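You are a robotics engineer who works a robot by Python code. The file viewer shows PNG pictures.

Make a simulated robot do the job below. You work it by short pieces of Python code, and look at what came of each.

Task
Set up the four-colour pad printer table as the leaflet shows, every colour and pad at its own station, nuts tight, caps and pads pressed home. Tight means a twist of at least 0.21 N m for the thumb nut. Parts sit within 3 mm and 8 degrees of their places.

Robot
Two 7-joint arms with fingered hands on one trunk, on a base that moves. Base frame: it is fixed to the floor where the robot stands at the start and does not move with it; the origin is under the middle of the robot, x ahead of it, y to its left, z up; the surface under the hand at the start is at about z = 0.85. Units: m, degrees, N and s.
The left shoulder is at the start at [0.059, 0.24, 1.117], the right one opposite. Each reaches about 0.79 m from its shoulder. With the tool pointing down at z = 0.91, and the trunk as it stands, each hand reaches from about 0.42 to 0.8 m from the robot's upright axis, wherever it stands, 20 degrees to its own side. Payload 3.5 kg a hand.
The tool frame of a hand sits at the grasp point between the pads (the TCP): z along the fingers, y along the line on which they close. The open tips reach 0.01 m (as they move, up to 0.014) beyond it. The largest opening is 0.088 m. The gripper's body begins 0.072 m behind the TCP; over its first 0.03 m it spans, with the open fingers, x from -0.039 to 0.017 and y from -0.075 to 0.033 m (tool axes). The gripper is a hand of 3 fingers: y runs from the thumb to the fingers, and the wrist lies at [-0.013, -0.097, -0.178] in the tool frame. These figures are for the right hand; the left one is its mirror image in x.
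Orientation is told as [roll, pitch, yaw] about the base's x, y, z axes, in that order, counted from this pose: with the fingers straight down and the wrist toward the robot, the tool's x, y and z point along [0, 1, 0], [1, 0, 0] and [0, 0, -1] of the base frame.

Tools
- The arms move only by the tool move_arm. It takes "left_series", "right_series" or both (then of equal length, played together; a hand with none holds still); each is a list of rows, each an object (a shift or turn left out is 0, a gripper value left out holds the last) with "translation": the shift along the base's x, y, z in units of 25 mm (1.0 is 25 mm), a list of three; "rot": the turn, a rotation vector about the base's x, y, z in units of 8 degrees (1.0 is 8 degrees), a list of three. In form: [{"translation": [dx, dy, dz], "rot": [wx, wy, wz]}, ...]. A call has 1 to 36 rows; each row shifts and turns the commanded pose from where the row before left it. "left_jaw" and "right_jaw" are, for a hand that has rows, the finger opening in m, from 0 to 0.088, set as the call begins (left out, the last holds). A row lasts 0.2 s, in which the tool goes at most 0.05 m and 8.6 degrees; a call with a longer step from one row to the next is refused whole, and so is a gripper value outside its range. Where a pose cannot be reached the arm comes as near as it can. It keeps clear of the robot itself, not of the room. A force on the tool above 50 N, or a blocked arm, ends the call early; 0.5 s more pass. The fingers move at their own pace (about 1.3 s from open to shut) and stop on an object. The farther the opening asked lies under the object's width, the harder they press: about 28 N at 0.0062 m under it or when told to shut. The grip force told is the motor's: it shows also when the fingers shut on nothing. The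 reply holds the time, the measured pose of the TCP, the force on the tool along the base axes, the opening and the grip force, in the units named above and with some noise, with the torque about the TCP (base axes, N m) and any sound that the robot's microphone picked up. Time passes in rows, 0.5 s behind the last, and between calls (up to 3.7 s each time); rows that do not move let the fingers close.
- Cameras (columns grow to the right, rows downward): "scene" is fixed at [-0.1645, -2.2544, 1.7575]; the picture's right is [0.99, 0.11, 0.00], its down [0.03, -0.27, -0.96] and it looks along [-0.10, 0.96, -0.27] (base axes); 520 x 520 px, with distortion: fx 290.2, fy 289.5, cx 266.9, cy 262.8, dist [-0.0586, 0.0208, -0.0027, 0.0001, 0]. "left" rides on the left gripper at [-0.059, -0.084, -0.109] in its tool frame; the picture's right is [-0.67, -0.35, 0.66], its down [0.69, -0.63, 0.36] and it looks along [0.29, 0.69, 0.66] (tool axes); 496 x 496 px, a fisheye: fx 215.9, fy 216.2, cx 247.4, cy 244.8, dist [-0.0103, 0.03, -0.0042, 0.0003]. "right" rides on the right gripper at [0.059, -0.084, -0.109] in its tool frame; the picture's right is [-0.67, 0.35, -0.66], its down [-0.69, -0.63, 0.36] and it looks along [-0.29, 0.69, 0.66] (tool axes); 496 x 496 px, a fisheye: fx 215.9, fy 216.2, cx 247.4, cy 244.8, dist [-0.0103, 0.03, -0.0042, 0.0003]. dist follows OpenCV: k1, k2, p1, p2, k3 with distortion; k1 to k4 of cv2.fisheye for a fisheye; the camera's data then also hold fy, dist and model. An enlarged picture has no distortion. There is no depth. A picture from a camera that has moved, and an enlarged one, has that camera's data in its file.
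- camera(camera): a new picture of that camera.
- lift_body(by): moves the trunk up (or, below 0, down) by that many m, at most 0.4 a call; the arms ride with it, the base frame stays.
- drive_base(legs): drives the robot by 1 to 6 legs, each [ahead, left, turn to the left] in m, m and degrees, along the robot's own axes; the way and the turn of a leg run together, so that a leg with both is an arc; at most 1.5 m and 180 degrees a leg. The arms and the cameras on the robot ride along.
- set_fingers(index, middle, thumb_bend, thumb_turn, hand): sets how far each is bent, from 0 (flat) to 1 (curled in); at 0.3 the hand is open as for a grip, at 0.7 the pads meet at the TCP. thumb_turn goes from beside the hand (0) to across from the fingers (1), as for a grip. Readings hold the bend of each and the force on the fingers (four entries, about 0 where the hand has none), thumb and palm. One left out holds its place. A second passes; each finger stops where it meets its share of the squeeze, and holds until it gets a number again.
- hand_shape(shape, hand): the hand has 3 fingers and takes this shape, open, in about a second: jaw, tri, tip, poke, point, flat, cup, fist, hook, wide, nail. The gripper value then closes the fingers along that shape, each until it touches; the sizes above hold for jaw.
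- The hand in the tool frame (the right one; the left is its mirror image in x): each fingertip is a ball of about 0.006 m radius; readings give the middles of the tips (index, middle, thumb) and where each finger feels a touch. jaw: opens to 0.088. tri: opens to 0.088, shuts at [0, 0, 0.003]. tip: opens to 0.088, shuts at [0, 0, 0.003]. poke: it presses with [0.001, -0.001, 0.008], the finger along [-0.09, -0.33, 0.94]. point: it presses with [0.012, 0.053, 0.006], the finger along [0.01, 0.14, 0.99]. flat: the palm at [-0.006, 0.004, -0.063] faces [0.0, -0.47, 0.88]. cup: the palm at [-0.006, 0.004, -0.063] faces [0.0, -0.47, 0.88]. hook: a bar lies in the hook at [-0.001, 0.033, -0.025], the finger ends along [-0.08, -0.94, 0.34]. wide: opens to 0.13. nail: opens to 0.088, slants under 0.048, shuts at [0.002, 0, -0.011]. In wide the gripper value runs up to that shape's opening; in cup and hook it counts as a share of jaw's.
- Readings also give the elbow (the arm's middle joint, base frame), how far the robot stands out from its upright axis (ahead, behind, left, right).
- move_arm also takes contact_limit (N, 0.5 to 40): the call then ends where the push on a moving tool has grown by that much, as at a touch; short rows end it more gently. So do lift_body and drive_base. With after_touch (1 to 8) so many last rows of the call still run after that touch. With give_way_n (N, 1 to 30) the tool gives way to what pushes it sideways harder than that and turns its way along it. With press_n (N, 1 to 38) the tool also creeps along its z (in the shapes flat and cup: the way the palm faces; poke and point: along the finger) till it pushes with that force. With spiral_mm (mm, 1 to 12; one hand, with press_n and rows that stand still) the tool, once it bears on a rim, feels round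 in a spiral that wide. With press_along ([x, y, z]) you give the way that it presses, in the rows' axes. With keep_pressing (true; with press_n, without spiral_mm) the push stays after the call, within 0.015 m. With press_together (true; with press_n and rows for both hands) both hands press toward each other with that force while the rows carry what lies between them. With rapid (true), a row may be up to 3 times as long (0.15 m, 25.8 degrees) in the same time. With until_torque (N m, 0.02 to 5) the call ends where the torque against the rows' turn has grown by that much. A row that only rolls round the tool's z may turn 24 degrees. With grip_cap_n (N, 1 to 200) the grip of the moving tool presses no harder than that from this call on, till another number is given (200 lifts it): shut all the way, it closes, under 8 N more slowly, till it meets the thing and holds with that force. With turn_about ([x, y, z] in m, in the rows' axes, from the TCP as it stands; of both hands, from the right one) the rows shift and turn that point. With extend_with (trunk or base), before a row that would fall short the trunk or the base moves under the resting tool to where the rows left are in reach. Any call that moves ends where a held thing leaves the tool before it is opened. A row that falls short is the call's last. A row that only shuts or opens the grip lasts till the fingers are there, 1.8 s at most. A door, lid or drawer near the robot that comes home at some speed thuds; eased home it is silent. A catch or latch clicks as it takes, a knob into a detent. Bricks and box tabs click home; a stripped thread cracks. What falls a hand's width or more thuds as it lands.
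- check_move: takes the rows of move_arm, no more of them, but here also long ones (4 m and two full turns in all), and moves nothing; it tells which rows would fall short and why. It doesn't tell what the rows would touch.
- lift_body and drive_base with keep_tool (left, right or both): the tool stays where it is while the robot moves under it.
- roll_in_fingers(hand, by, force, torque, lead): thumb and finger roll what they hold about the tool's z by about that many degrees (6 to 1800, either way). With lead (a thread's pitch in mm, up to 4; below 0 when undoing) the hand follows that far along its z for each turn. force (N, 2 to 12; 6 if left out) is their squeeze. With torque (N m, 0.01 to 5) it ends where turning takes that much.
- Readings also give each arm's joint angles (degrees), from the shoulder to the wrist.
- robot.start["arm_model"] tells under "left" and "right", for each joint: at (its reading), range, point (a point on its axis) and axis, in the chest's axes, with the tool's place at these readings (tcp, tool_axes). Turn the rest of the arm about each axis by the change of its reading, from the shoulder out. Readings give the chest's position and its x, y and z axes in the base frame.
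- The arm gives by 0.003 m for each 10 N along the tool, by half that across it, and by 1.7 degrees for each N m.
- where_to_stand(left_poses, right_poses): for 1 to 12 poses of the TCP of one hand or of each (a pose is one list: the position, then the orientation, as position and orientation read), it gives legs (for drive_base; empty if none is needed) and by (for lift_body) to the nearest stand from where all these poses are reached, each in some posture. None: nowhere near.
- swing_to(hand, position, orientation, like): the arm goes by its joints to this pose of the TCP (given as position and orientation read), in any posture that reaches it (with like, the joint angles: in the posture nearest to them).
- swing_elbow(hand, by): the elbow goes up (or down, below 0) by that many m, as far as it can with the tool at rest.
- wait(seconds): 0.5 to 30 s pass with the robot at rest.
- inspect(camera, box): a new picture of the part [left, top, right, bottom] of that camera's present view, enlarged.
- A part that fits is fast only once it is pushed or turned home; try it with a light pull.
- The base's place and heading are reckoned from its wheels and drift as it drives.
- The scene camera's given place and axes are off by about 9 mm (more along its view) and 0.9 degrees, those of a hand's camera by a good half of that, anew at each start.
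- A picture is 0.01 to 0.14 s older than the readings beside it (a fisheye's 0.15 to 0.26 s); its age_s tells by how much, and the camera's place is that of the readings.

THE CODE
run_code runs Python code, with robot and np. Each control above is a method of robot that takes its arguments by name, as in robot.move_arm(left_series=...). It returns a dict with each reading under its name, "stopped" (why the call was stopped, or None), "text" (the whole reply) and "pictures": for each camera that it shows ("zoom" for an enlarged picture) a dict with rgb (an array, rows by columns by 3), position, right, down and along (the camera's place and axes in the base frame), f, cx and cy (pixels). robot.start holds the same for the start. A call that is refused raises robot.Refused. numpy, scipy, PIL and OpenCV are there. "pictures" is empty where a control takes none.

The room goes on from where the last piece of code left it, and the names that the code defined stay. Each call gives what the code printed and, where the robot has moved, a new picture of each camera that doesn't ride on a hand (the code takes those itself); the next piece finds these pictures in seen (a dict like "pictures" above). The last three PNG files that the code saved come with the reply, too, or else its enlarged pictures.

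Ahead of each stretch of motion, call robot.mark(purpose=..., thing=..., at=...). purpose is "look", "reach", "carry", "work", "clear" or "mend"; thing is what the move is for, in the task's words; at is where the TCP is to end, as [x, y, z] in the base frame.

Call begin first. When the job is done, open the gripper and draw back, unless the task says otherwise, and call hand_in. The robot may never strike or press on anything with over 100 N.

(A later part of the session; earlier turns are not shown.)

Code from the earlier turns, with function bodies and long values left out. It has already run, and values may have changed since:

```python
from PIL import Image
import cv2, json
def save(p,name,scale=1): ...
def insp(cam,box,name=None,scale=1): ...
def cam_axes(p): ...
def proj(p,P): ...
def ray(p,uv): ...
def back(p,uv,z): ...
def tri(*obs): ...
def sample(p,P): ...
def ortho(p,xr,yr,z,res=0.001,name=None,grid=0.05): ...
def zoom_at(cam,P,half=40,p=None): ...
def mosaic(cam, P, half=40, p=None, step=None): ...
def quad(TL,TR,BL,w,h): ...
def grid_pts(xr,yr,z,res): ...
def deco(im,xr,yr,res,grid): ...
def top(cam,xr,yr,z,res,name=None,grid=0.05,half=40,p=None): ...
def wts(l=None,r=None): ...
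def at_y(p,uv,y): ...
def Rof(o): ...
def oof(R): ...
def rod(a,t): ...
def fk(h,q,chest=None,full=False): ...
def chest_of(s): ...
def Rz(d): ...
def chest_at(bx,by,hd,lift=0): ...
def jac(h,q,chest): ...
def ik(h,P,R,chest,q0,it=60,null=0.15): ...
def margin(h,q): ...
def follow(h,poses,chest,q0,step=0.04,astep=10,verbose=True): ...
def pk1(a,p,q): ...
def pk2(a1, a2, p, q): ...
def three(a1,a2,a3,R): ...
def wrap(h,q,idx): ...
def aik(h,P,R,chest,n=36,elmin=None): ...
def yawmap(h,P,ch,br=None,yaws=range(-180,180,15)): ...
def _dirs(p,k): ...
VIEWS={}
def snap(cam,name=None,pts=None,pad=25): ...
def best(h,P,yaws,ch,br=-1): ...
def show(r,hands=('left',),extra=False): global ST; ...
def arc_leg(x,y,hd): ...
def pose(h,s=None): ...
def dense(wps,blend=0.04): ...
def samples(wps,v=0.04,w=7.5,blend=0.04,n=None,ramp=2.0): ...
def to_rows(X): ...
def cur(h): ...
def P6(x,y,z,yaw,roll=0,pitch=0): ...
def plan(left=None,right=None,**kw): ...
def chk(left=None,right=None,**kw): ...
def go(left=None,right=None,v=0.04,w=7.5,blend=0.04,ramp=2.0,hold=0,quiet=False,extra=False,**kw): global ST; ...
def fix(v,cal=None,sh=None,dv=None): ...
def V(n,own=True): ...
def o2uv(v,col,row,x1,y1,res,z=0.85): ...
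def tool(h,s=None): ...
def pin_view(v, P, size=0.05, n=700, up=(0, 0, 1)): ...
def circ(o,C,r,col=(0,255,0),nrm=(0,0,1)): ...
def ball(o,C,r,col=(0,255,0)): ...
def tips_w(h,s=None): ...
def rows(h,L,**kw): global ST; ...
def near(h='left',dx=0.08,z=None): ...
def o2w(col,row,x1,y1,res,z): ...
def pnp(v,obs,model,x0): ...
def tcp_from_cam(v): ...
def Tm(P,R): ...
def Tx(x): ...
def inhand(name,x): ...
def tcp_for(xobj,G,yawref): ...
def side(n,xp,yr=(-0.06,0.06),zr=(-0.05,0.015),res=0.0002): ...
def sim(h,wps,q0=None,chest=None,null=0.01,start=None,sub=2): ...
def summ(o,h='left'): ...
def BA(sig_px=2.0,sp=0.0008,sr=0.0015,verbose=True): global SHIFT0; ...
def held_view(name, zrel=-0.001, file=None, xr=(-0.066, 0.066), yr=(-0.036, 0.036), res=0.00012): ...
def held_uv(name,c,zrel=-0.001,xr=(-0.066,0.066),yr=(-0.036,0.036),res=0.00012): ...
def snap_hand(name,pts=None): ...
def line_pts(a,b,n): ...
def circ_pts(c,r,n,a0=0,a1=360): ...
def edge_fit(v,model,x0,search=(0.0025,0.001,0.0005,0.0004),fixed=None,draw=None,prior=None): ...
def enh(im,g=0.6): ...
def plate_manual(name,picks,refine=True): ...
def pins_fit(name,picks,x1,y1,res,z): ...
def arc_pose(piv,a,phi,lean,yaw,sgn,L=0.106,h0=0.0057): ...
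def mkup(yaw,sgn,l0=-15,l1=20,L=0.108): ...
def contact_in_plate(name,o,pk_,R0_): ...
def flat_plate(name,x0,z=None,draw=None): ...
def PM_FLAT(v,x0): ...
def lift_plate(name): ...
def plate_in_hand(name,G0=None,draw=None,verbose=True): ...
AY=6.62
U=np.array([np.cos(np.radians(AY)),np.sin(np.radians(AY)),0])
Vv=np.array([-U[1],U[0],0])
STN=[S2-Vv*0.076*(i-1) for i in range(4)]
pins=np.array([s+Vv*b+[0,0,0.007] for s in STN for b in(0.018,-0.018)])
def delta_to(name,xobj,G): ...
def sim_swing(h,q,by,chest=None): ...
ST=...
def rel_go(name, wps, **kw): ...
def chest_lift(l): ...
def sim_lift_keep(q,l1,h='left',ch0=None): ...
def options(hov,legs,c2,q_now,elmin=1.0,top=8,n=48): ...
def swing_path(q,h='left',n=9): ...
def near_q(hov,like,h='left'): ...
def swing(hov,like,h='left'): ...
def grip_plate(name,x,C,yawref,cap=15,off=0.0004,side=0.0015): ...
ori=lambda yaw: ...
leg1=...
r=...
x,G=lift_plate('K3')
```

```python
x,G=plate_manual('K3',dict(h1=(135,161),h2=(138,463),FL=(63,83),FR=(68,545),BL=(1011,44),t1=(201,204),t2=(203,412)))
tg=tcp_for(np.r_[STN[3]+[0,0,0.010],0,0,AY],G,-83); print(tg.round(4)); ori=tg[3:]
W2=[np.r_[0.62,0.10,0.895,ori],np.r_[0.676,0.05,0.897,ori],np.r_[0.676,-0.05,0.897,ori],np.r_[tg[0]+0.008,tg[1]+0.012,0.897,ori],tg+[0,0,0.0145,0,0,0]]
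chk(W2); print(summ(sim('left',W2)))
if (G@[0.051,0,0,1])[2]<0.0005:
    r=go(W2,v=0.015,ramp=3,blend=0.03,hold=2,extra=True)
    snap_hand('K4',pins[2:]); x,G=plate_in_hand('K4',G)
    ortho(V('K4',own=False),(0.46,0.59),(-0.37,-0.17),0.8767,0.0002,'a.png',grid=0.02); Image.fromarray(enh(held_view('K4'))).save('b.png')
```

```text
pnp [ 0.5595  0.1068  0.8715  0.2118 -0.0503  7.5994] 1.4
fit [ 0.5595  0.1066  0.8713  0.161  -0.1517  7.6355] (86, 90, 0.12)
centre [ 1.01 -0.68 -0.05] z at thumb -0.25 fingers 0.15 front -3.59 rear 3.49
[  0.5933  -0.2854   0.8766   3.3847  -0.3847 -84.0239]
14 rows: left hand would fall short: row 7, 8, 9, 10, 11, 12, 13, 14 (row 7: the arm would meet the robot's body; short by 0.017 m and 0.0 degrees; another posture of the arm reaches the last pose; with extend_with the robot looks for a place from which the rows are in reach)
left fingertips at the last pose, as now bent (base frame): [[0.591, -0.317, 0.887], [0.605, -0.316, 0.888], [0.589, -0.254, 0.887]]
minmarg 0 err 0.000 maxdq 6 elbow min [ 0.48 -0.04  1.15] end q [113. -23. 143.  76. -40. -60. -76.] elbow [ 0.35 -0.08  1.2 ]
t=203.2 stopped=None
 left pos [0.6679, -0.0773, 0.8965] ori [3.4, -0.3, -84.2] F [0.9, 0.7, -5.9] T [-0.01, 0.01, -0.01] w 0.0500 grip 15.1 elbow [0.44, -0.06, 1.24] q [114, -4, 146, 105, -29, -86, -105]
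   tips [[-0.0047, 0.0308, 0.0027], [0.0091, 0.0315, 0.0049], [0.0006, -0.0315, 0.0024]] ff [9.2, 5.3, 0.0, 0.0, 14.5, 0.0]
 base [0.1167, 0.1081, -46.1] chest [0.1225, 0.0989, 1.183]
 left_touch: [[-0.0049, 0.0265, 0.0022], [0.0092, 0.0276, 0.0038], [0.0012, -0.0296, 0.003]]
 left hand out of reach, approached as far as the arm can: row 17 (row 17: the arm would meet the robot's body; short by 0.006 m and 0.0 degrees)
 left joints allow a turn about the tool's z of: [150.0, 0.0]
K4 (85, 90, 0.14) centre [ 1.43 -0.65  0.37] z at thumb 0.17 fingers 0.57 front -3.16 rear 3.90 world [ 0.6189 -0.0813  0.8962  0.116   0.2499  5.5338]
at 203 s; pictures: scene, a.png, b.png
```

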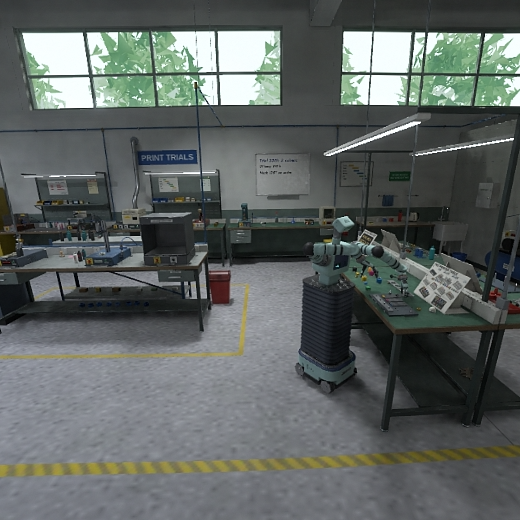

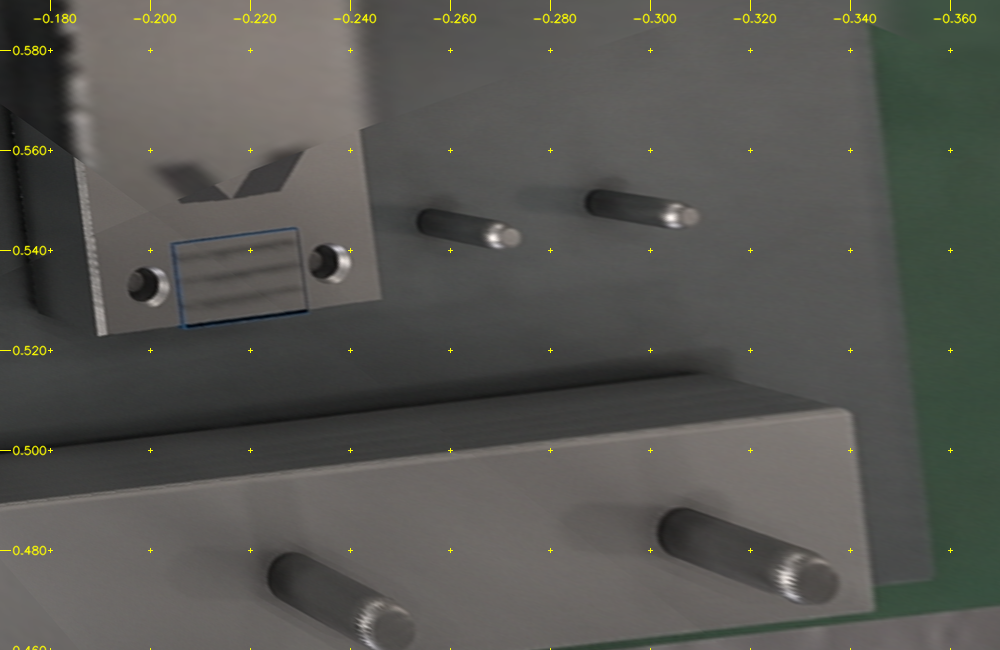

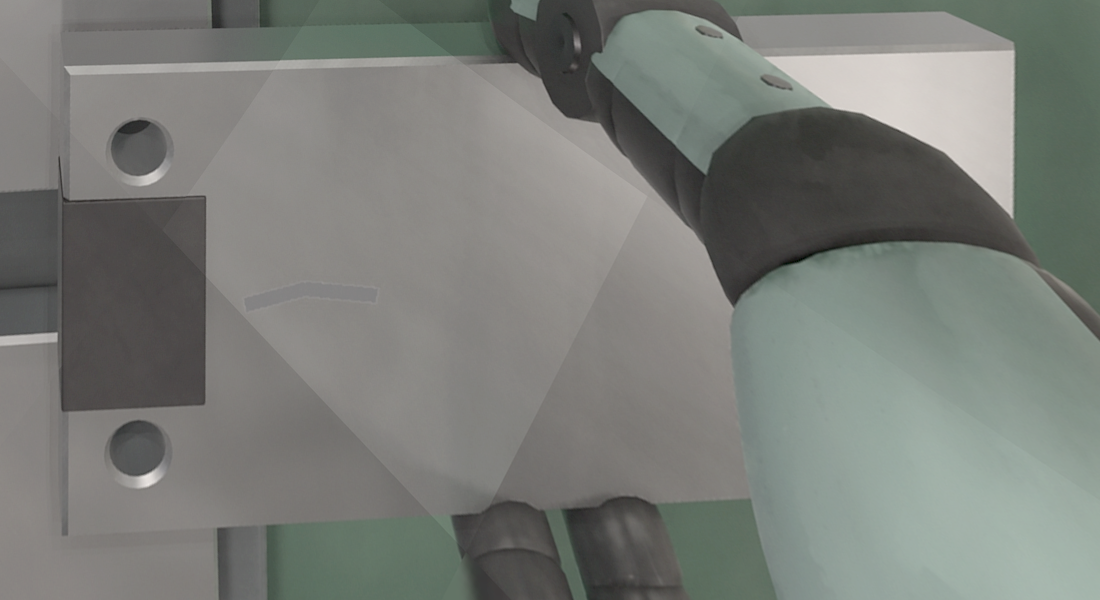

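```python
tg=tcp_for(np.r_[STN[3]+[0,0,0.010],0,0,AY],G,-83); ori=tg[3:]
W2=[np.r_[tg[0]+0.008,tg[1]+0.012,0.897,ori],tg+[0,0,0.0145,0,0,0],tg]
for l in(0.10,0.12):
    c2=chest_lift(l); q=sim_lift_keep(np.array(ST['left_joint angles']),l); P,R=fk('left',q,c2); print(l,q.round(0))
    so=sorted([s for s in aik('left',P,R,c2,n=24) if s[1][5]<0],key=lambda s:s[1][2])
    for mg,q_,el in so:
        if el[2]<1.12: print('   ',q_.round(0),el.round(2),summ(sim('left',W2,q_,c2)))
Image.fromarray(np.zeros((8,8,3),np.uint8)).save('a.png')
```

```text
0.1 [ 106.   -5.  146.   99.  -26.  -83. -105.]
    [ 41.  62. -45.  95.  82. -55.  12.] [0.59 0.3  1.11] minmarg 46 err 0.000 maxdq 4 elbow min [0.55 0.1  1.08] end q [ 59.  27. -53.  66.  67. -58.  23.] elbow [0.55 0.1  1.08]
    [ 33.  53. -29.  95.  80. -68.  10.] [0.57 0.29 1.07] minmarg 45 err 0.000 maxdq 4 elbow min [0.57 0.19 1.05] end q [ 54.  22. -41.  66.  62. -65.  19.] elbow [0.53 0.1  1.06]
    [ 28.  43. -16.  95.  77. -79.   7.] [0.54 0.28 1.03] minmarg 40 err 0.000 maxdq 4 elbow min [0.54 0.21 1.02] end q [ 51.  17. -30.  65.  56. -71.  14.] elbow [0.51 0.09 1.04]
    [ 26.  32.  -5.  95.  74. -91.   4.] [0.51 0.25 0.99] minmarg 34 err 0.000 maxdq 4 elbow min [0.51 0.24 0.99] end q [ 48.  11. -19.  65.  51. -76.   9.] elbow [0.49 0.08 1.02]
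    [  26.   22.    6.   95.   70. -101.   -0.] [0.48 0.22 0.97] minmarg 28 err 0.000 maxdq 4 elbow min [0.48 0.22 0.97] end q [ 47.   5.  -9.  65.  45. -79.   4.] elbow [0.46 0.07 1.01]
    [  28.   11.   16.   95.   65. -110.   -5.] [0.45 0.18 0.96] minmarg 22 err 0.000 maxdq 4 elbow min [0.45 0.18 0.96] end q [ 46.  -1.   0.  65.  38. -82.  -1.] elbow [0.44 0.06 1.01]
    [  32.    1.   27.   95.   58. -116.  -12.] [0.42 0.14 0.96] minmarg 16 err 0.000 maxdq 4 elbow min [0.42 0.13 0.96] end q [ 47.  -7.  10.  65.  32. -83.  -7.] elbow [0.42 0.04 1.01]
    [  38.   -8.   40.   95.   49. -121.  -21.] [0.4  0.09 0.98] minmarg 10 err 0.000 maxdq 4 elbow min [0.4  0.08 0.97] end q [ 48. -13.  20.  65.  25. -84. -14.] elbow [0.4  0.03 1.02]
    [  47.  -16.   55.   95.   38. -121.  -32.] [0.38 0.05 1.  ] minmarg 2 err 0.000 maxdq 4 elbow min [0.38 0.04 1.  ] end q [ 52. -19.  34.  66.  16. -83. -22.] elbow [0.38 0.01 1.03]
    [  59.  -20.   72.   95.   26. -119.  -45.] [0.37 0.02 1.04] minmarg 0 err 0.000 maxdq 8 elbow min [0.36 0.02 1.02] end q [ 53. -21.  38.  66.  14. -83. -24.] elbow [0.37 0.   1.03]
    [  73.  -22.   91.   95.   12. -113.  -59.] [ 0.37 -0.01  1.08] minmarg 0 err 0.000 maxdq 9 elbow min [ 0.38 -0.04  1.12] end q [101. -22. 138.  66. -39. -54. -76.] elbow [ 0.36 -0.07  1.19]
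0.12 [ 102.   -6.  146.   95.  -25.  -81. -106.]
    [ 38.  58. -44.  92.  80. -55.   9.] [0.58 0.3  1.12] minmarg 47 err 0.000 maxdq 4 elbow min [0.54 0.09 1.1 ] end q [ 57.  24. -52.  60.  66. -56.  18.] elbow [0.54 0.09 1.1 ]
    [ 31.  49. -28.  92.  78. -66.   6.] [0.56 0.29 1.07] minmarg 42 err 0.000 maxdq 4 elbow min [0.56 0.21 1.06] end q [ 53.  19. -39.  60.  60. -62.  14.] elbow [0.52 0.09 1.07]
    [ 26.  40. -16.  92.  75. -78.   3.] [0.53 0.27 1.04] minmarg 37 err 0.000 maxdq 4 elbow min [0.53 0.23 1.03] end q [ 50.  14. -28.  60.  54. -67.   9.] elbow [0.5  0.09 1.06]
    [ 24.  29.  -4.  92.  71. -88.  -0.] [0.5  0.25 1.01] minmarg 31 err 0.000 maxdq 4 elbow min [0.5  0.23 1.  ] end q [ 47.   8. -18.  60.  48. -71.   4.] elbow [0.48 0.08 1.04]
    [ 25.  19.   6.  92.  67. -98.  -5.] [0.47 0.22 0.99] minmarg 26 err 0.000 maxdq 4 elbow min [0.47 0.21 0.98] end q [ 46.   3.  -7.  59.  42. -74.  -1.] elbow [0.45 0.07 1.04]
    [  27.    9.   17.   92.   61. -106.  -11.] [0.44 0.18 0.98] minmarg 20 err 0.000 maxdq 4 elbow min [0.44 0.17 0.98] end q [ 46.  -3.   2.  59.  36. -76.  -6.] elbow [0.43 0.06 1.03]
    [  31.   -1.   29.   92.   54. -112.  -18.] [0.41 0.14 0.98] minmarg 15 err 0.000 maxdq 4 elbow min [0.41 0.13 0.98] end q [ 47.  -8.  13.  59.  29. -78. -12.] elbow [0.41 0.04 1.04]
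    [  38.  -10.   42.   92.   45. -115.  -27.] [0.39 0.09 1.  ] minmarg 8 err 0.000 maxdq 4 elbow min [0.39 0.08 1.  ] end q [ 49. -14.  24.  60.  21. -78. -18.] elbow [0.39 0.03 1.04]
    [  47.  -16.   58.   92.   34. -115.  -38.] [0.38 0.05 1.02] minmarg 1 err 0.000 maxdq 4 elbow min [0.38 0.04 1.02] end q [ 52. -19.  38.  60.  13. -77. -26.] elbow [0.38 0.01 1.06]
    [  59.  -21.   75.   92.   22. -113.  -50.] [0.37 0.02 1.06] minmarg 0 err 0.000 maxdq 9 elbow min [0.36 0.02 1.04] end q [ 53. -20.  41.  60.  11. -77. -28.] elbow [0.37 0.01 1.06]
    [  72.  -21.   94.   92.    9. -107.  -63.] [ 0.37 -0.01  1.1 ] minmarg 0 err 0.000 maxdq 9 elbow min [ 0.38 -0.04  1.14] end q [ 94. -22. 132.  60. -37. -53. -73.] elbow [ 0.37 -0.06  1.19]
at 203 s; pictures: a.png
```

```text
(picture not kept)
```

```python
robot.mark(purpose='mend',thing='black plate',at=cur('left')[:3].tolist())
r=show(robot.lift_body(by=0.05,keep_tool='left'))
if not r['stopped']: r=show(robot.swing_elbow(hand='left',by=-0.32),extra=True)
chk(W2); print(summ(sim('left',W2)))
snap_hand('K5'); x,G=plate_in_hand('K5',G); Image.fromarray(enh(held_view('K5'),0.8)).resize((550,300)).save('a.png')
```

```text
t=204.7 stopped=None
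 left pos [0.6664, -0.0767, 0.8955] ori [3.3, -0.4, -84.1] F [0.2, -0.4, -5.8] T [0.0, -0.04, 0.02] w 0.0503 grip 14.5 elbow [0.44, -0.05, 1.25] q [103, -5, 147, 96, -26, -82, -107]
 base [0.1166, 0.1082, -46.1] chest [0.1144, 0.1081, 1.2335]
 left_touch: [[-0.0036, 0.0272, 0.0029], [0.0085, 0.0269, 0.0045], [-0.0002, -0.0286, 0.003]]
t=205.6 stopped=None
 left pos [0.6661, -0.0766, 0.896] ori [3.3, -0.3, -84.1] F [0.3, -0.2, -5.4] T [0.02, -0.02, 0.0] w 0.0502 grip 14.9 elbow [0.42, -0.05, 1.23] q [99, -10, 139, 97, -19, -88, -100]
   tips [[-0.0048, 0.0303, 0.0029], [0.0086, 0.0312, 0.0032], [-0.0001, -0.0317, 0.003]] ff [9.5, 5.6, 0.0, 0.0, 15.0, 0.0]
 base [0.1167, 0.1081, -46.1] chest [0.1128, 0.1102, 1.2345]
 left_touch: [[-0.0049, 0.0267, 0.0027], [0.0089, 0.027, 0.0025], [0.0007, -0.0286, 0.0032]]
 left hand out of reach, approached as far as the arm can: row 1
8 rows: left hand would fall short: row 2, 3, 4, 5, 6, 7 (row 2: the arm would meet the robot's body; short by 0.009 m and 0.0 degrees; another posture of the arm reaches the last pose; with extend_with the robot looks for a place from which the rows are in reach)
left fingertips at the last pose, as now bent (base frame): [[0.593, -0.316, 0.874], [0.607, -0.315, 0.875], [0.591, -0.254, 0.874]]
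minmarg 0 err 0.000 maxdq 4 elbow min [ 0.37 -0.06  1.19] end q [ 97. -23. 135.  62. -37. -54. -75.] elbow [ 0.37 -0.06  1.19]
K5 (56, 90, 0.63) centre [ 0.65 -0.07  0.78] z at thumb 0.91 fingers 0.66 front -1.98 rear 3.55 world [ 0.6178 -0.0823  0.8947 -0.6052 -0.4357  6.0954]
at 206 s; pictures: scene, a.png
```

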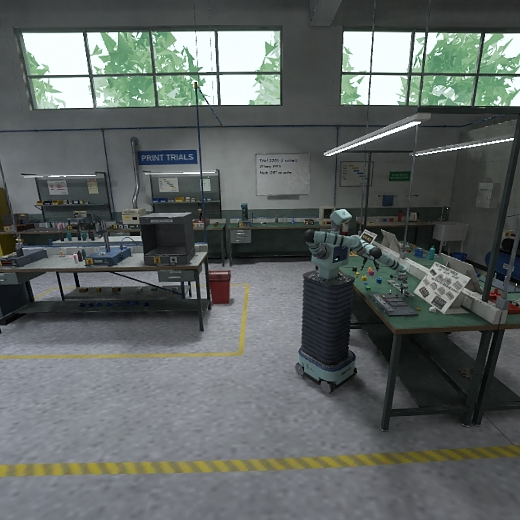

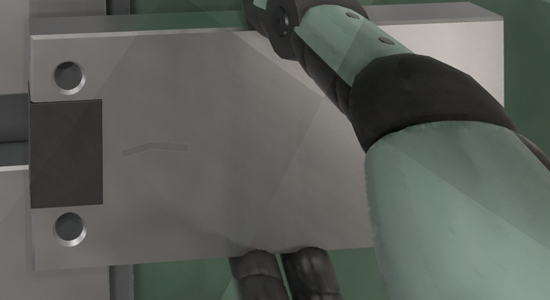

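```python
def ok(left,n=None,**kw):
    W=[cur('left')]+list(left); X=samples(W,**kw)
    if len(X)>37: X=samples(W,n=36,**kw)
    t=robot.check_move(left_series=to_rows(X))['text'].split('\n')[0]; return ('every row is in reach' in t),t
end=[tg+[0,0,0.0145,0,0,0],tg]
for via in([(0.70,-0.12),(0.69,-0.22),(0.62,-0.275)],[(0.72,-0.11),(0.72,-0.2),(0.64,-0.275)],[(0.69,-0.15),(0.63,-0.27)]):
    print(via,ok([np.r_[a,b,0.897,ori] for a,b in via]+end,v=0.015))
print(ok([np.r_[0.66,-0.12,0.897,ori+[0,0,10]],np.r_[0.62,-0.25,0.897,ori+[0,0,8]]]+end,v=0.015))
print(ok([np.r_[0.66,-0.12,0.897,ori+[0,0,-12]],np.r_[0.62,-0.25,0.897,ori+[0,0,-8]]]+end,v=0.015))
Image.fromarray(np.zeros((8,8,3),np.uint8)).save('a.png')
```

```text
[(0.7, -0.12), (0.69, -0.22), (0.62, -0.275)] (False, "left hand would fall short: row 16, 17, 18, 19 (row 16: the arm would meet the robot's body; short by 0.016 m and 0.0 degrees; another posture of the arm reaches the last pose; with extend_with the robot looks for a place from which the rows are in reach)")
[(0.72, -0.11), (0.72, -0.2), (0.64, -0.275)] (False, "left hand would fall short: row 18, 19, 20, 21 (row 18: the arm would meet the robot's body; short by 0.004 m and 0.0 degrees; another posture of the arm reaches the last pose; with extend_with the robot looks for a place from which the rows are in reach)")
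[(0.69, -0.15), (0.63, -0.27)] (False, "left hand would fall short: row 12, 13, 14, 15, 16, 17, 18 (row 12: the arm would meet the robot's body; short by 0.004 m and 0.0 degrees; another posture of the arm reaches the last pose; with extend_with the robot looks for a place from which the rows are in reach)")
(False, "left hand would fall short: row 3, 4, 5, 7, 8, 9, 10, 11, 12, 13, 14, 15, 16 (row 3: the arm would meet the robot's body; short by 0.011 m and 3.0 degrees; another posture of the arm reaches the last pose; with extend_with the robot looks for a place from which the rows are in reach)")
(False, "left hand would fall short: row 9, 10, 11, 12, 13, 14, 15, 16 (row 9: the arm would meet the robot's body; short by 0.013 m and 0.0 degrees; another posture of the arm reaches the last pose; with extend_with the robot looks for a place from which the rows are in reach)")
at 206 s; pictures: scene, a.png
```

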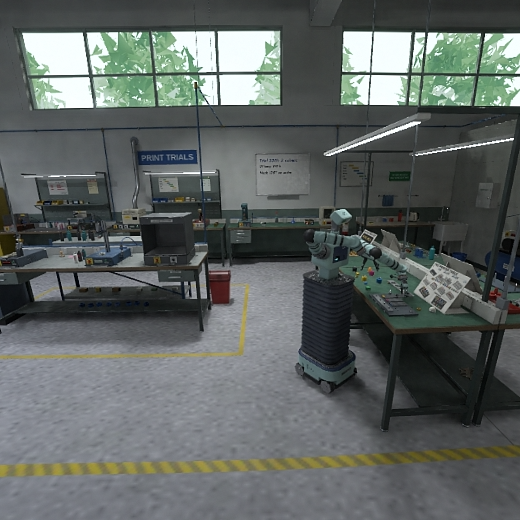

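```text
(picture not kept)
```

```python
Wv=[np.r_[0.738,-0.095,0.896,ori]]; k,t=ok(Wv,v=0.015); print(t)
o=sim('left',Wv); P,R=fk('left',o[-1][1],chest_of(ST)); print([(int(s[1][1]),round(float(s[2][2]),2)) for s in sorted([s for s in aik('left',P,R,chest_of(ST),n=24) if s[1][5]<0],key=lambda s:s[1][2])])
if k:
    robot.mark(purpose='mend',thing='black plate',at=Wv[0][:3].tolist())
    r=go(Wv,v=0.015,ramp=2)
    r=show(robot.swing_elbow(hand='left',by=-0.25),extra=True)
    print(ok(W2,v=0.015)); print(summ(sim('left',W2)))
    snap_hand('K6'); x,G=plate_in_hand('K6',G); Image.fromarray(enh(held_view('K6'),0.8)).save('a.png')
```

```text
every row is in reach
[(58, 1.24), (60, 1.21), (60, 1.18), (57, 1.14), (51, 1.11), (44, 1.08), (36, 1.05), (28, 1.03), (19, 1.02), (11, 1.01), (4, 1.02), (-1, 1.03), (-5, 1.06), (-7, 1.09), (-7, 1.12), (-4, 1.16), (0, 1.19), (6, 1.23)]
t=207.4 stopped=None
 left pos [0.7405, -0.0949, 0.8957] ori [3.4, -0.6, -83.3] F [-1.4, 1.0, -5.7] T [0.0, 0.01, 0.0] w 0.0502 grip 14.9 elbow [0.48, -0.02, 1.22] q [95, 2, 138, 76, -30, -80, -94]
 base [0.1167, 0.1081, -46.1] chest [0.1133, 0.1104, 1.2345]
 left_touch: [[-0.0052, 0.0272, 0.0039], [0.0096, 0.027, 0.003], [0.0013, -0.0285, 0.0033]]
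 left joints allow a turn about the tool's z of: [60.0, -50.0]
t=209.5 stopped=None
 left pos [0.7386, -0.0952, 0.8953] ori [3.3, -0.4, -83.4] F [0.0, 0.9, -5.1] T [-0.02, -0.01, 0.03] w 0.0501 grip 14.9 elbow [0.46, 0.1, 1.01] q [42, 3, 39, 76, 48, -107, -28]
   tips [[-0.0043, 0.0301, 0.0031], [0.0086, 0.0312, 0.0032], [0.0005, -0.0322, 0.0031]] ff [9.6, 5.4, 0.0, 0.0, 14.8, 0.0]
 base [0.1166, 0.1081, -46.1] chest [0.113, 0.1093, 1.235]
 left_touch: [[-0.0039, 0.0274, 0.0029], [0.0085, 0.0278, 0.0038], [0.0017, -0.0294, 0.0033]]
 left hand out of reach, approached as far as the arm can: row 1
(True, 'every row is in reach')
minmarg 10 err 0.000 maxdq 3 elbow min [0.44 0.08 1.01] end q [ 47. -12.  20.  62.  24. -80. -16.] elbow [0.4  0.03 1.03]
K6 (79, 90, 0.41) centre [ 2.06 -2.54 -1.22] z at thumb -1.90 fingers -0.54 front -5.28 rear 2.84 world [ 0.6904 -0.0965  0.8954  1.0332  0.7792  6.9057]
at 209 s; pictures: scene, a.png
```

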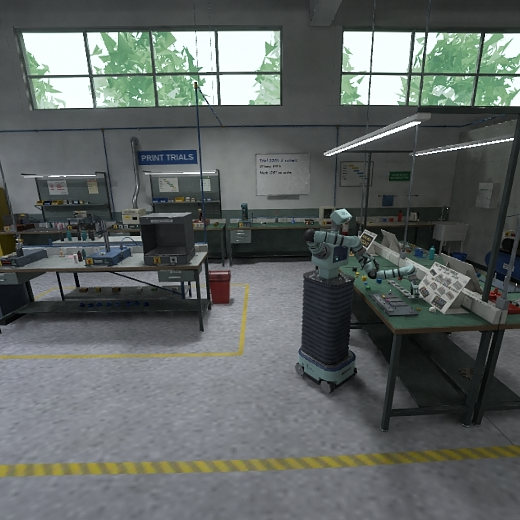

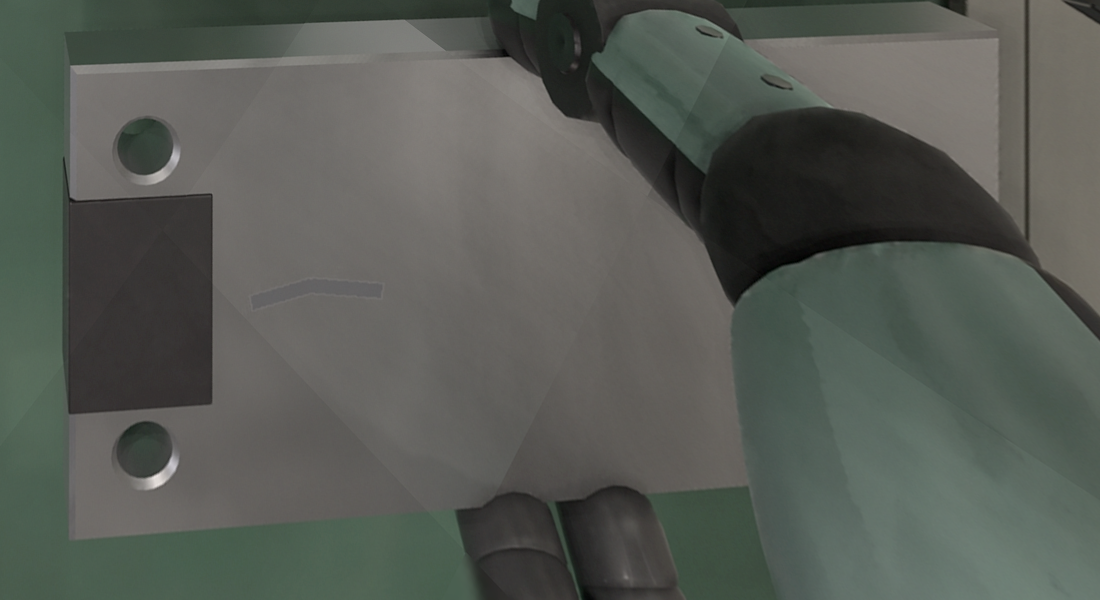

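```python
x,G=plate_manual('K6',dict(h1=(147,150),h2=(146,455),FL=(75,73),FR=(75,538),BL=(997,38),t1=(212,194),t2=(212,404)))
tg=tcp_for(np.r_[STN[3]+[0,0,0.010],0,0,AY],G,-83); ori=tg[3:]; print(tg.round(4))
W2=[np.r_[tg[0]+0.008,tg[1]+0.012,0.897,ori],tg+[0,0,0.0145,0,0,0]]
print(ok(W2+[tg],v=0.015)); Image.fromarray(np.zeros((8,8,3),np.uint8)).save('a.png')
```

```text
pnp [ 0.6908 -0.0977  0.8936 -0.6747  1.577   6.5126] 2.0
fit [ 0.6908 -0.0978  0.8936 -0.4595  1.5803  6.5024] (86, 90, 0.17)
centre [ 2.13 -0.9   1.34] z at thumb 1.39 fingers 1.29 front -3.56 rear 6.24
[  0.5921  -0.2858   0.8779   4.6857   0.0843 -83.2095]
(True, 'every row is in reach')
at 209 s; pictures: scene, a.png
```

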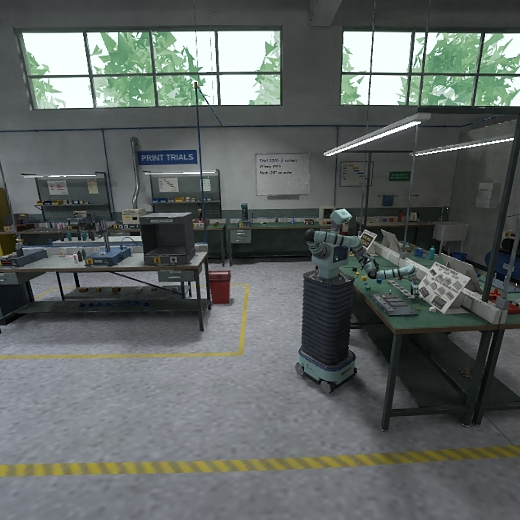

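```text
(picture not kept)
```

```python
robot.mark(purpose='carry',thing='black plate',at=tg[:3].tolist())
W2=[np.r_[tg[0]+0.006,tg[1]+0.014,0.898,ori],tg+[0,0,0.0145,0,0,0]]
r=go(W2,v=0.015,ramp=3,blend=0.02,hold=2,extra=True)
snap_hand('K7',np.vstack([pins[4:],[[0.486,-0.298,0.888],[0.477,-0.222,0.888]]])); x,G=plate_in_hand('K7',G)
ortho(V('K7',own=False),(0.46,0.59),(-0.37,-0.17),0.8767,0.0002,'a.png',grid=0.02); Image.fromarray(enh(held_view('K7'))).save('b.png')
```

```text
t=213.8 stopped=stopped in row 20 (left hand): the held thing left the tool; the commanded pose is now the measured one
 left pos [0.5972, -0.2754, 0.8983] ori [5.0, -0.1, -83.1] F [0.7, -0.2, -0.7] T [-0.01, 0.0, -0.01] w 0.0197 grip 0.0 elbow [0.49, 0.09, 1.04] q [46, 12, -20, 69, 51, -78, 11]
   tips [[-0.0056, 0.0142, 0.0028], [0.0092, 0.0178, 0.0033], [0.0004, -0.0145, 0.0022]] ff [0.0, 0.1, 0.0, 0.0, 0.0, 0.1]
 base [0.1167, 0.1081, -46.1] chest [0.1124, 0.1105, 1.2331]
 left joints allow a turn about the tool's z of: [50.0, -100.0]
 stopped in row 20 (left hand): the held thing left the tool; the commanded pose is now the measured one
K7 (18, 90, 0.22) centre [ 4.57 -1.4   0.82] z at thumb 4.44 fingers -2.81 front -2.38 rear 4.01 world [ 0.5538 -0.2803  0.8955 -7.7208 -1.7673  7.4089]
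at 214 s; pictures: scene, a.png, b.png
```

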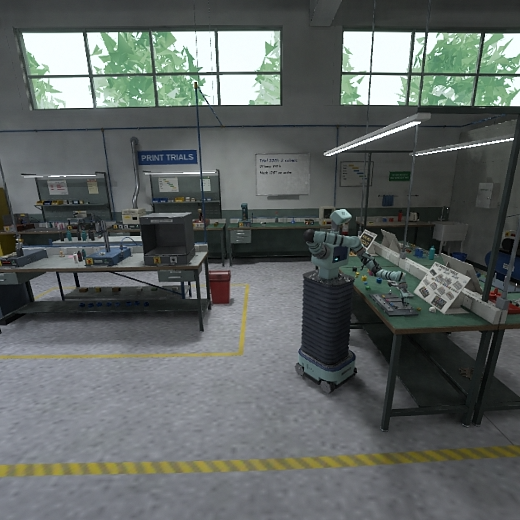

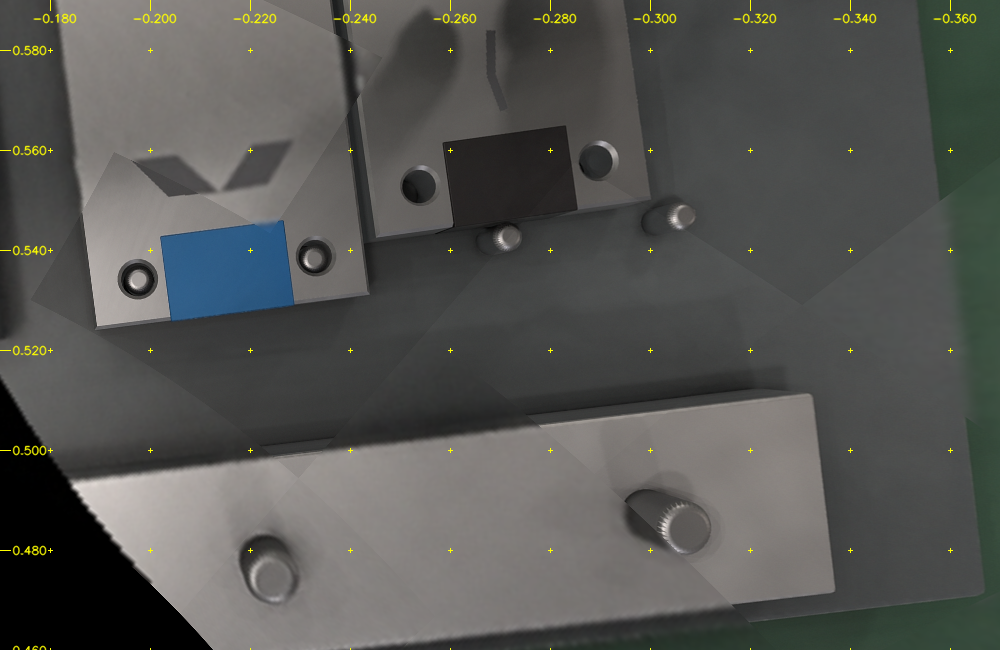

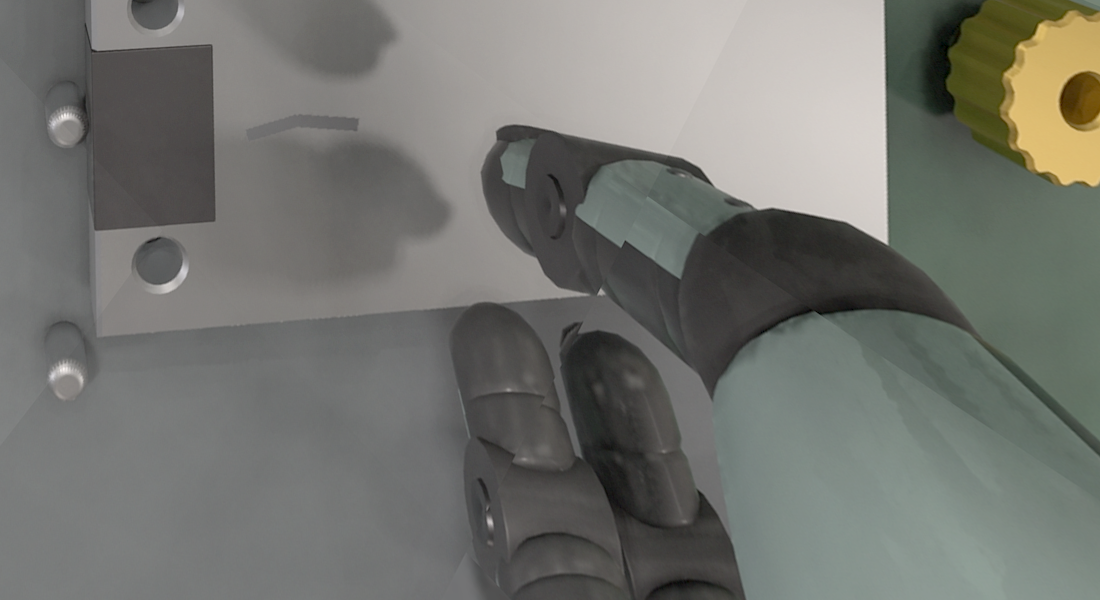

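```python
r=show(robot.wait(seconds=0.5),extra=True)
vv=snap('left','K8',grid_pts((0.52,0.72),(-0.35,-0.19),0.877,0.02),pad=3)
x,C=flat_plate('K8',[0.5555,-0.2718,8.0],z=0.8767)
ortho(V('K8',own=False),(0.51,0.72),(-0.37,-0.17),0.8767,0.00025,'a.png',grid=0.02)
```

```text
t=214.9 stopped=None
 left pos [0.597, -0.2755, 0.8984] ori [5.0, 0.0, -83.1] F [0.2, -0.7, -0.8] T [-0.01, -0.02, -0.02] w 0.0001 grip 14.7 elbow [0.49, 0.09, 1.04] q [46, 12, -20, 69, 51, -78, 11]
   tips [[-0.0049, 0.0021, 0.0042], [0.0096, 0.003, 0.0031], [0.0003, -0.0045, 0.002]] ff [0.1, 0.1, 0.0, 0.0, 0.0, 0.0]
 base [0.1167, 0.1081, -46.1] chest [0.1121, 0.1102, 1.2331]
 left_mean force: [0.06, -0.36, 0.03]
 right_mean force: [-0.1, -0.1, 0.0]
K8 (89, 104, 0.2) [ 0.5556 -0.2718  0.8768  0.      0.      7.8943] centre [ 0.6061 -0.2648  0.8768]
at 215 s; pictures: scene, a.png
```

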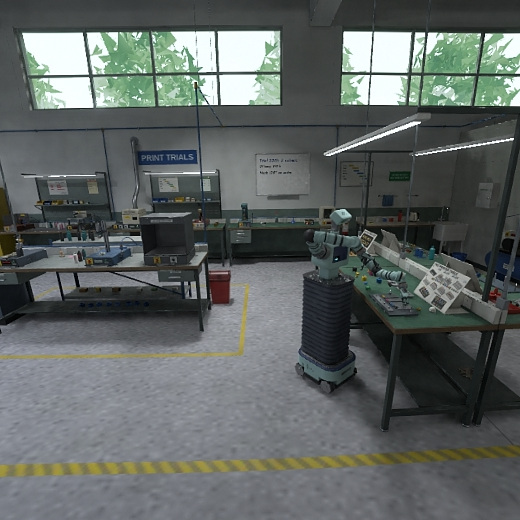

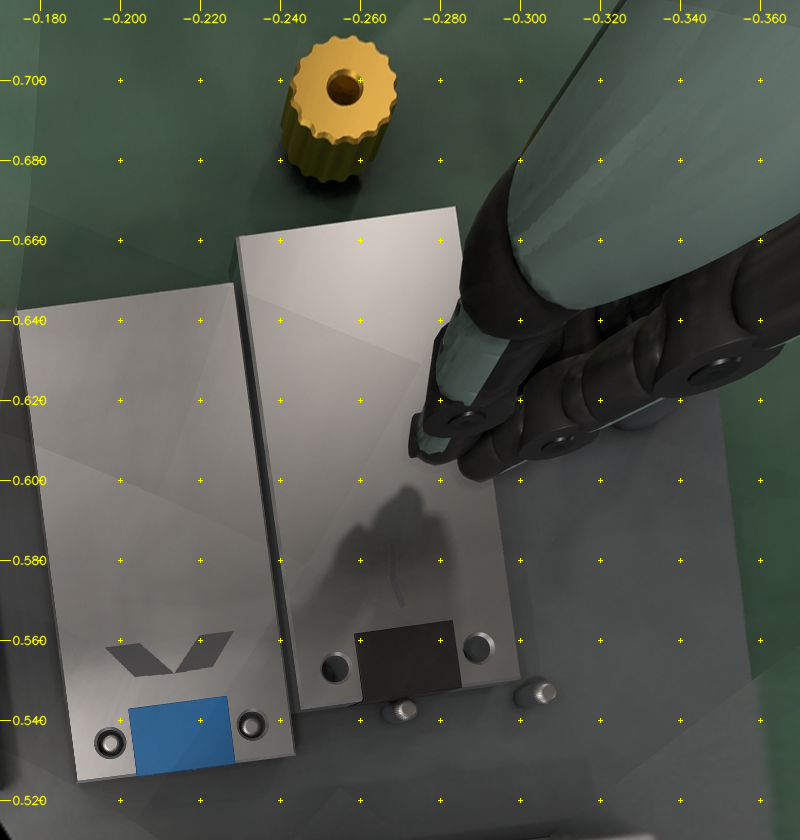

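```python
robot.mark(purpose='mend',thing='black plate',at=[0.608,-0.283,0.886])
r=rel_go('K8',[P6(0.605,-0.2648,0.8885,AY-90)],v=0.008,quiet=True)
r=rows('left',[[0,0,0]]*5,press_n=10)
r=rows('left',[(-Vv*0.0022+U*0.0002).tolist()]*8+[[0,0,0]],press_n=10)
r=rows('left',[[0,0,0.006]]*3+[[0,0,0]]*2,left_jaw=0.02)
vv=snap('left','K9',grid_pts((0.52,0.68),(-0.35,-0.19),0.877,0.02),pad=3)
ortho(V('K9',own=False),(0.51,0.69),(-0.37,-0.17),0.8767,0.00025,'a.png',grid=0.02)
```

```text
t=217.8 stopped=None
 left pos [0.6027, -0.2647, 0.886] ori [0.3, -0.4, -83.0] F [2.2, -1.4, 9.3] T [0.0, -0.07, 0.01] w 0.0001 grip 14.8 elbow [0.49, 0.1, 1.03] q [45, 13, -18, 67, 56, -77, 8]
   tips [[-0.0054, -0.0011, 0.0025], [0.0087, 0.0024, 0.0031], [0.0014, 0.0018, 0.0007]] ff [0.0, 0.1, 0.1, 0.0, 0.0, 0.0]
 base [0.1167, 0.1081, -46.1] chest [0.1121, 0.1121, 1.235]
 left_mean force: [0.83, -1.16, 7.6]
 right_mean force: [-0.16, 0.01, -0.17]
 left joints allow a turn about the tool's z of: [40.0, -100.0]
t=220.2 stopped=None
 left pos [0.6072, -0.2813, 0.8861] ori [0.2, -0.2, -83.2] F [0.0, 2.5, 8.9] T [0.03, -0.02, 0.03] w 0.0001 grip 15.1 elbow [0.5, 0.09, 1.05] q [49, 12, -18, 60, 56, -74, 5]
   tips [[-0.005, 0.0001, 0.0024], [0.0087, 0.0024, 0.0031], [0.0017, -0.0014, 0.0021]] ff [0.1, 0.0, 0.0, 0.1, 0.0, 0.0]
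 base [0.1167, 0.1081, -46.1] chest [0.1109, 0.1111, 1.2332]
 left joints allow a turn about the tool's z of: [30.0, -90.0]
t=221.3 stopped=None
 left pos [0.6092, -0.2802, 0.8991] ori [0.1, -0.1, -83.1] F [0.6, -0.8, 0.0] T [0.0, -0.02, 0.0] w 0.0190 grip 0.0 elbow [0.5, 0.08, 1.05] q [49, 12, -18, 62, 57, -77, 7]
   tips [[-0.0049, 0.0163, 0.0032], [0.0101, 0.0165, 0.003], [-0.0003, -0.0163, 0.0025]] ff [0.0, 0.0, 0.0, 0.0, 0.1, 0.0]
 base [0.1167, 0.1081, -46.1] chest [0.112, 0.1089, 1.2344]
 left_mean force: [-0.26, -0.31, 0.08]
 right_mean force: [-0.11, 0.4, -0.01]
 left joints allow a turn about the tool's z of: [40.0, -100.0]
at 221 s; pictures: scene, a.png
```

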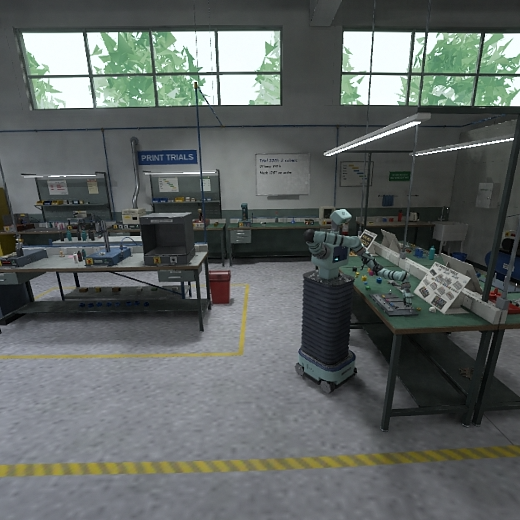

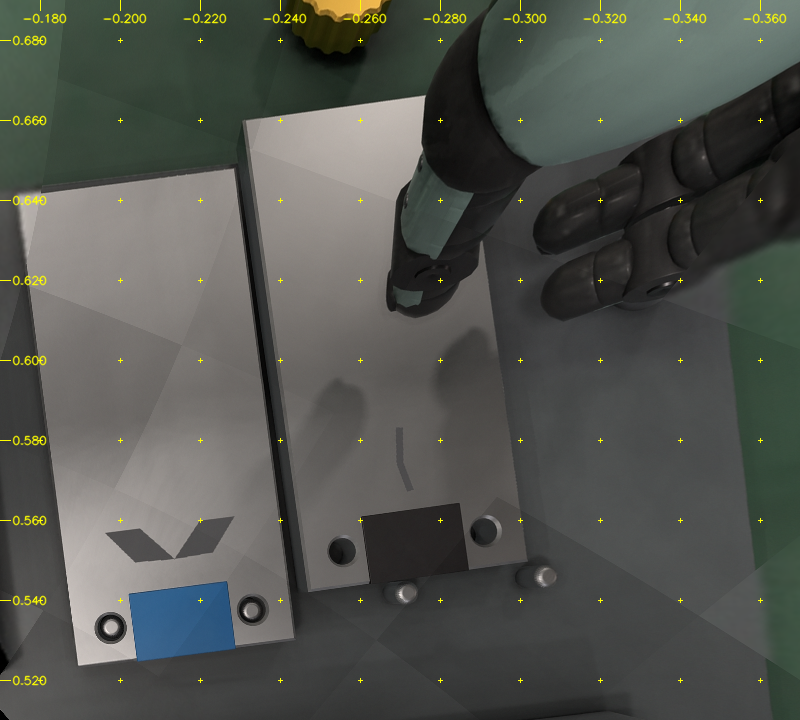

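```python
robot.mark(purpose='mend',thing='black plate',at=[0.559,-0.288,0.885])
tx=np.array([np.cos(np.radians(15.8)),np.sin(np.radians(15.8))]); xy=np.array([0.555,-0.2735])+tx*0.0025
r=rel_go('K9',[P6(*xy,0.896,-74.2),P6(*xy,0.888,-74.2)],v=0.02,blend=0.004,left_jaw=0.023,quiet=True)
r=rows('left',[[0,0,0]]*5,press_n=12)
r=rows('left',[(-Vv*0.0021+U*0.0002).tolist()]*8+[[0,0,0]]*2,press_n=12)
vv=snap('left','K10',grid_pts((0.52,0.68),(-0.35,-0.19),0.877,0.02),pad=3)
ortho(V('K10',own=False),(0.51,0.69),(-0.37,-0.17),0.8767,0.00025,'a.png',grid=0.02)
```

```text
t=224.2 stopped=None
 left pos [0.5537, -0.2722, 0.8861] ori [-0.3, 0.1, -74.5] F [1.5, 1.5, 11.5] T [0.07, 0.04, -0.04] w 0.0244 grip 0.1 elbow [0.48, 0.1, 1.02] q [44, 13, -27, 75, 49, -79, 30]
   tips [[-0.0048, 0.0172, 0.0026], [0.0093, 0.0185, 0.0026], [0.0008, -0.0189, 0.003]] ff [4.3, 0.3, 0.0, 0.1, 7.0, 0.1]
 base [0.1167, 0.1082, -46.1] chest [0.1118, 0.1118, 1.233]
 left_mean force: [0.58, 1.11, 10.07]
 left_touch: [[-0.0077, 0.0181, 0.0102], None, [-0.0019, -0.0229, 0.01]]
 right_mean force: [0.09, -0.1, 0.16]
 left joints allow a turn about the tool's z of: [70.0, -100.0]
t=226.5 stopped=None
 left pos [0.5582, -0.2905, 0.8855] ori [-0.4, 0.0, -74.5] F [-1.8, 0.7, 13.1] T [0.13, 0.04, 0.01] w 0.0232 grip 0.7 elbow [0.48, 0.09, 1.04] q [47, 12, -28, 69, 48, -76, 28]
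   tips [[-0.005, 0.0154, 0.003], [0.0088, 0.0152, 0.002], [-0.0003, -0.0146, 0.0006]] ff [0.0, 2.1, 0.0, 0.0, 10.4, 0.0]
 base [0.1166, 0.1081, -46.1] chest [0.1114, 0.1117, 1.233]
 left_mean force: [0.41, 1.44, 12.63]
 left_touch: [None, [0.0108, 0.0132, 0.0088], [-0.0029, -0.016, 0.0088]]
 right_mean force: [0.02, -0.07, -0.06]
 left joints allow a turn about the tool's z of: [60.0, -90.0]
at 227 s; pictures: scene, a.png
```

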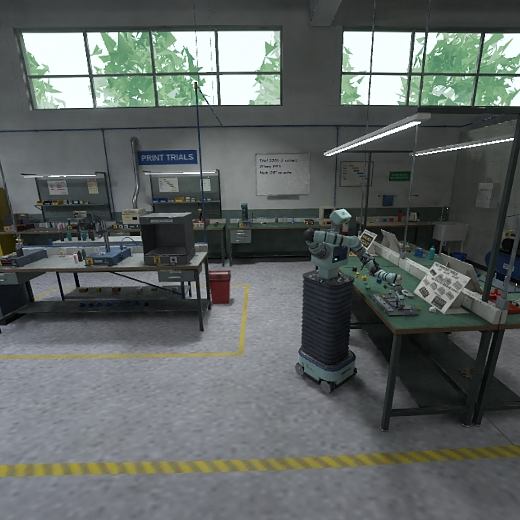

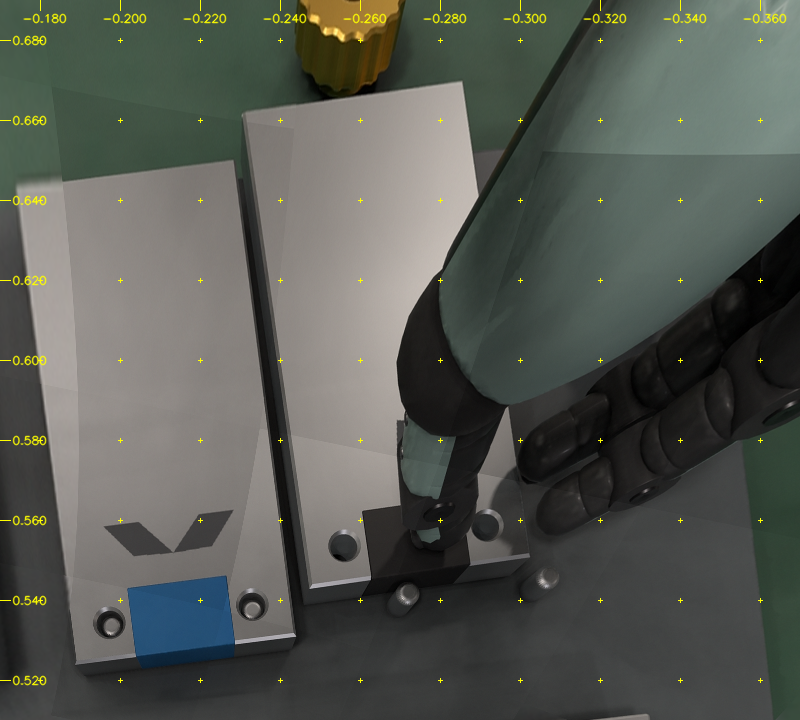

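```python
x,C=flat_plate('K10',[0.556,-0.2735,8.0],z=0.8767)
ka=np.array([np.cos(np.radians(x[5])),np.sin(np.radians(x[5])),0]); rear=x[:3]+ka*(0.111-0.004)
robot.mark(purpose='mend',thing='black plate',at=[rear[0],rear[1],0.8765])
c=cur('left'); r=rel_go('K10',[P6(c[0],c[1],0.903,-75),P6(rear[0]-0.02,rear[1],0.905,x[5]-90),P6(rear[0],rear[1],0.893,x[5]-90)],v=0.025,blend=0.01,hold=2,left_jaw=0.066)
vv=snap('left','K11',grid_pts((0.60,0.70),(-0.33,-0.19),0.877,0.02),pad=3)
im=ortho(V('K11',own=False),(0.59,0.71),(-0.34,-0.18),0.8767,0.0002,grid=0.02)
P,R=tcp_from_cam(VIEWS['K11'])
for t in np.array(ST['left_fingertips'])@R.T+P: cv2.circle(im,(int((-0.18-t[1])/0.0002),int((0.71-t[0])/0.0002)),30,(0,255,0),1,cv2.LINE_AA)
Image.fromarray(im).save('a.png'); print(P)
```

```text
K10 (88, 104, 0.3) [ 0.5559 -0.2737  0.8774  0.      0.      8.0711] centre [ 0.6064 -0.2665  0.8774]
t=228.6 stopped=None
 left pos [0.6609, -0.2576, 0.8872] ori [-0.1, 0.0, -81.8] F [0.5, -0.4, -0.4] T [0.03, 0.0, 0.0] w 0.0652 grip 0.1 elbow [0.53, 0.1, 1.07] q [52, 20, -23, 55, 66, -69, 1]
 base [0.1167, 0.1081, -46.1] chest [0.1127, 0.1102, 1.234]
 left_mean force: [0.28, -0.34, -0.57]
 right_mean force: [-0.1, 0.29, 0.04]
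 left joints allow a turn about the tool's z of: [30.0, -90.0]
[ 0.66217504 -0.25851735  0.88766773]
at 229 s; pictures: scene, a.png
```

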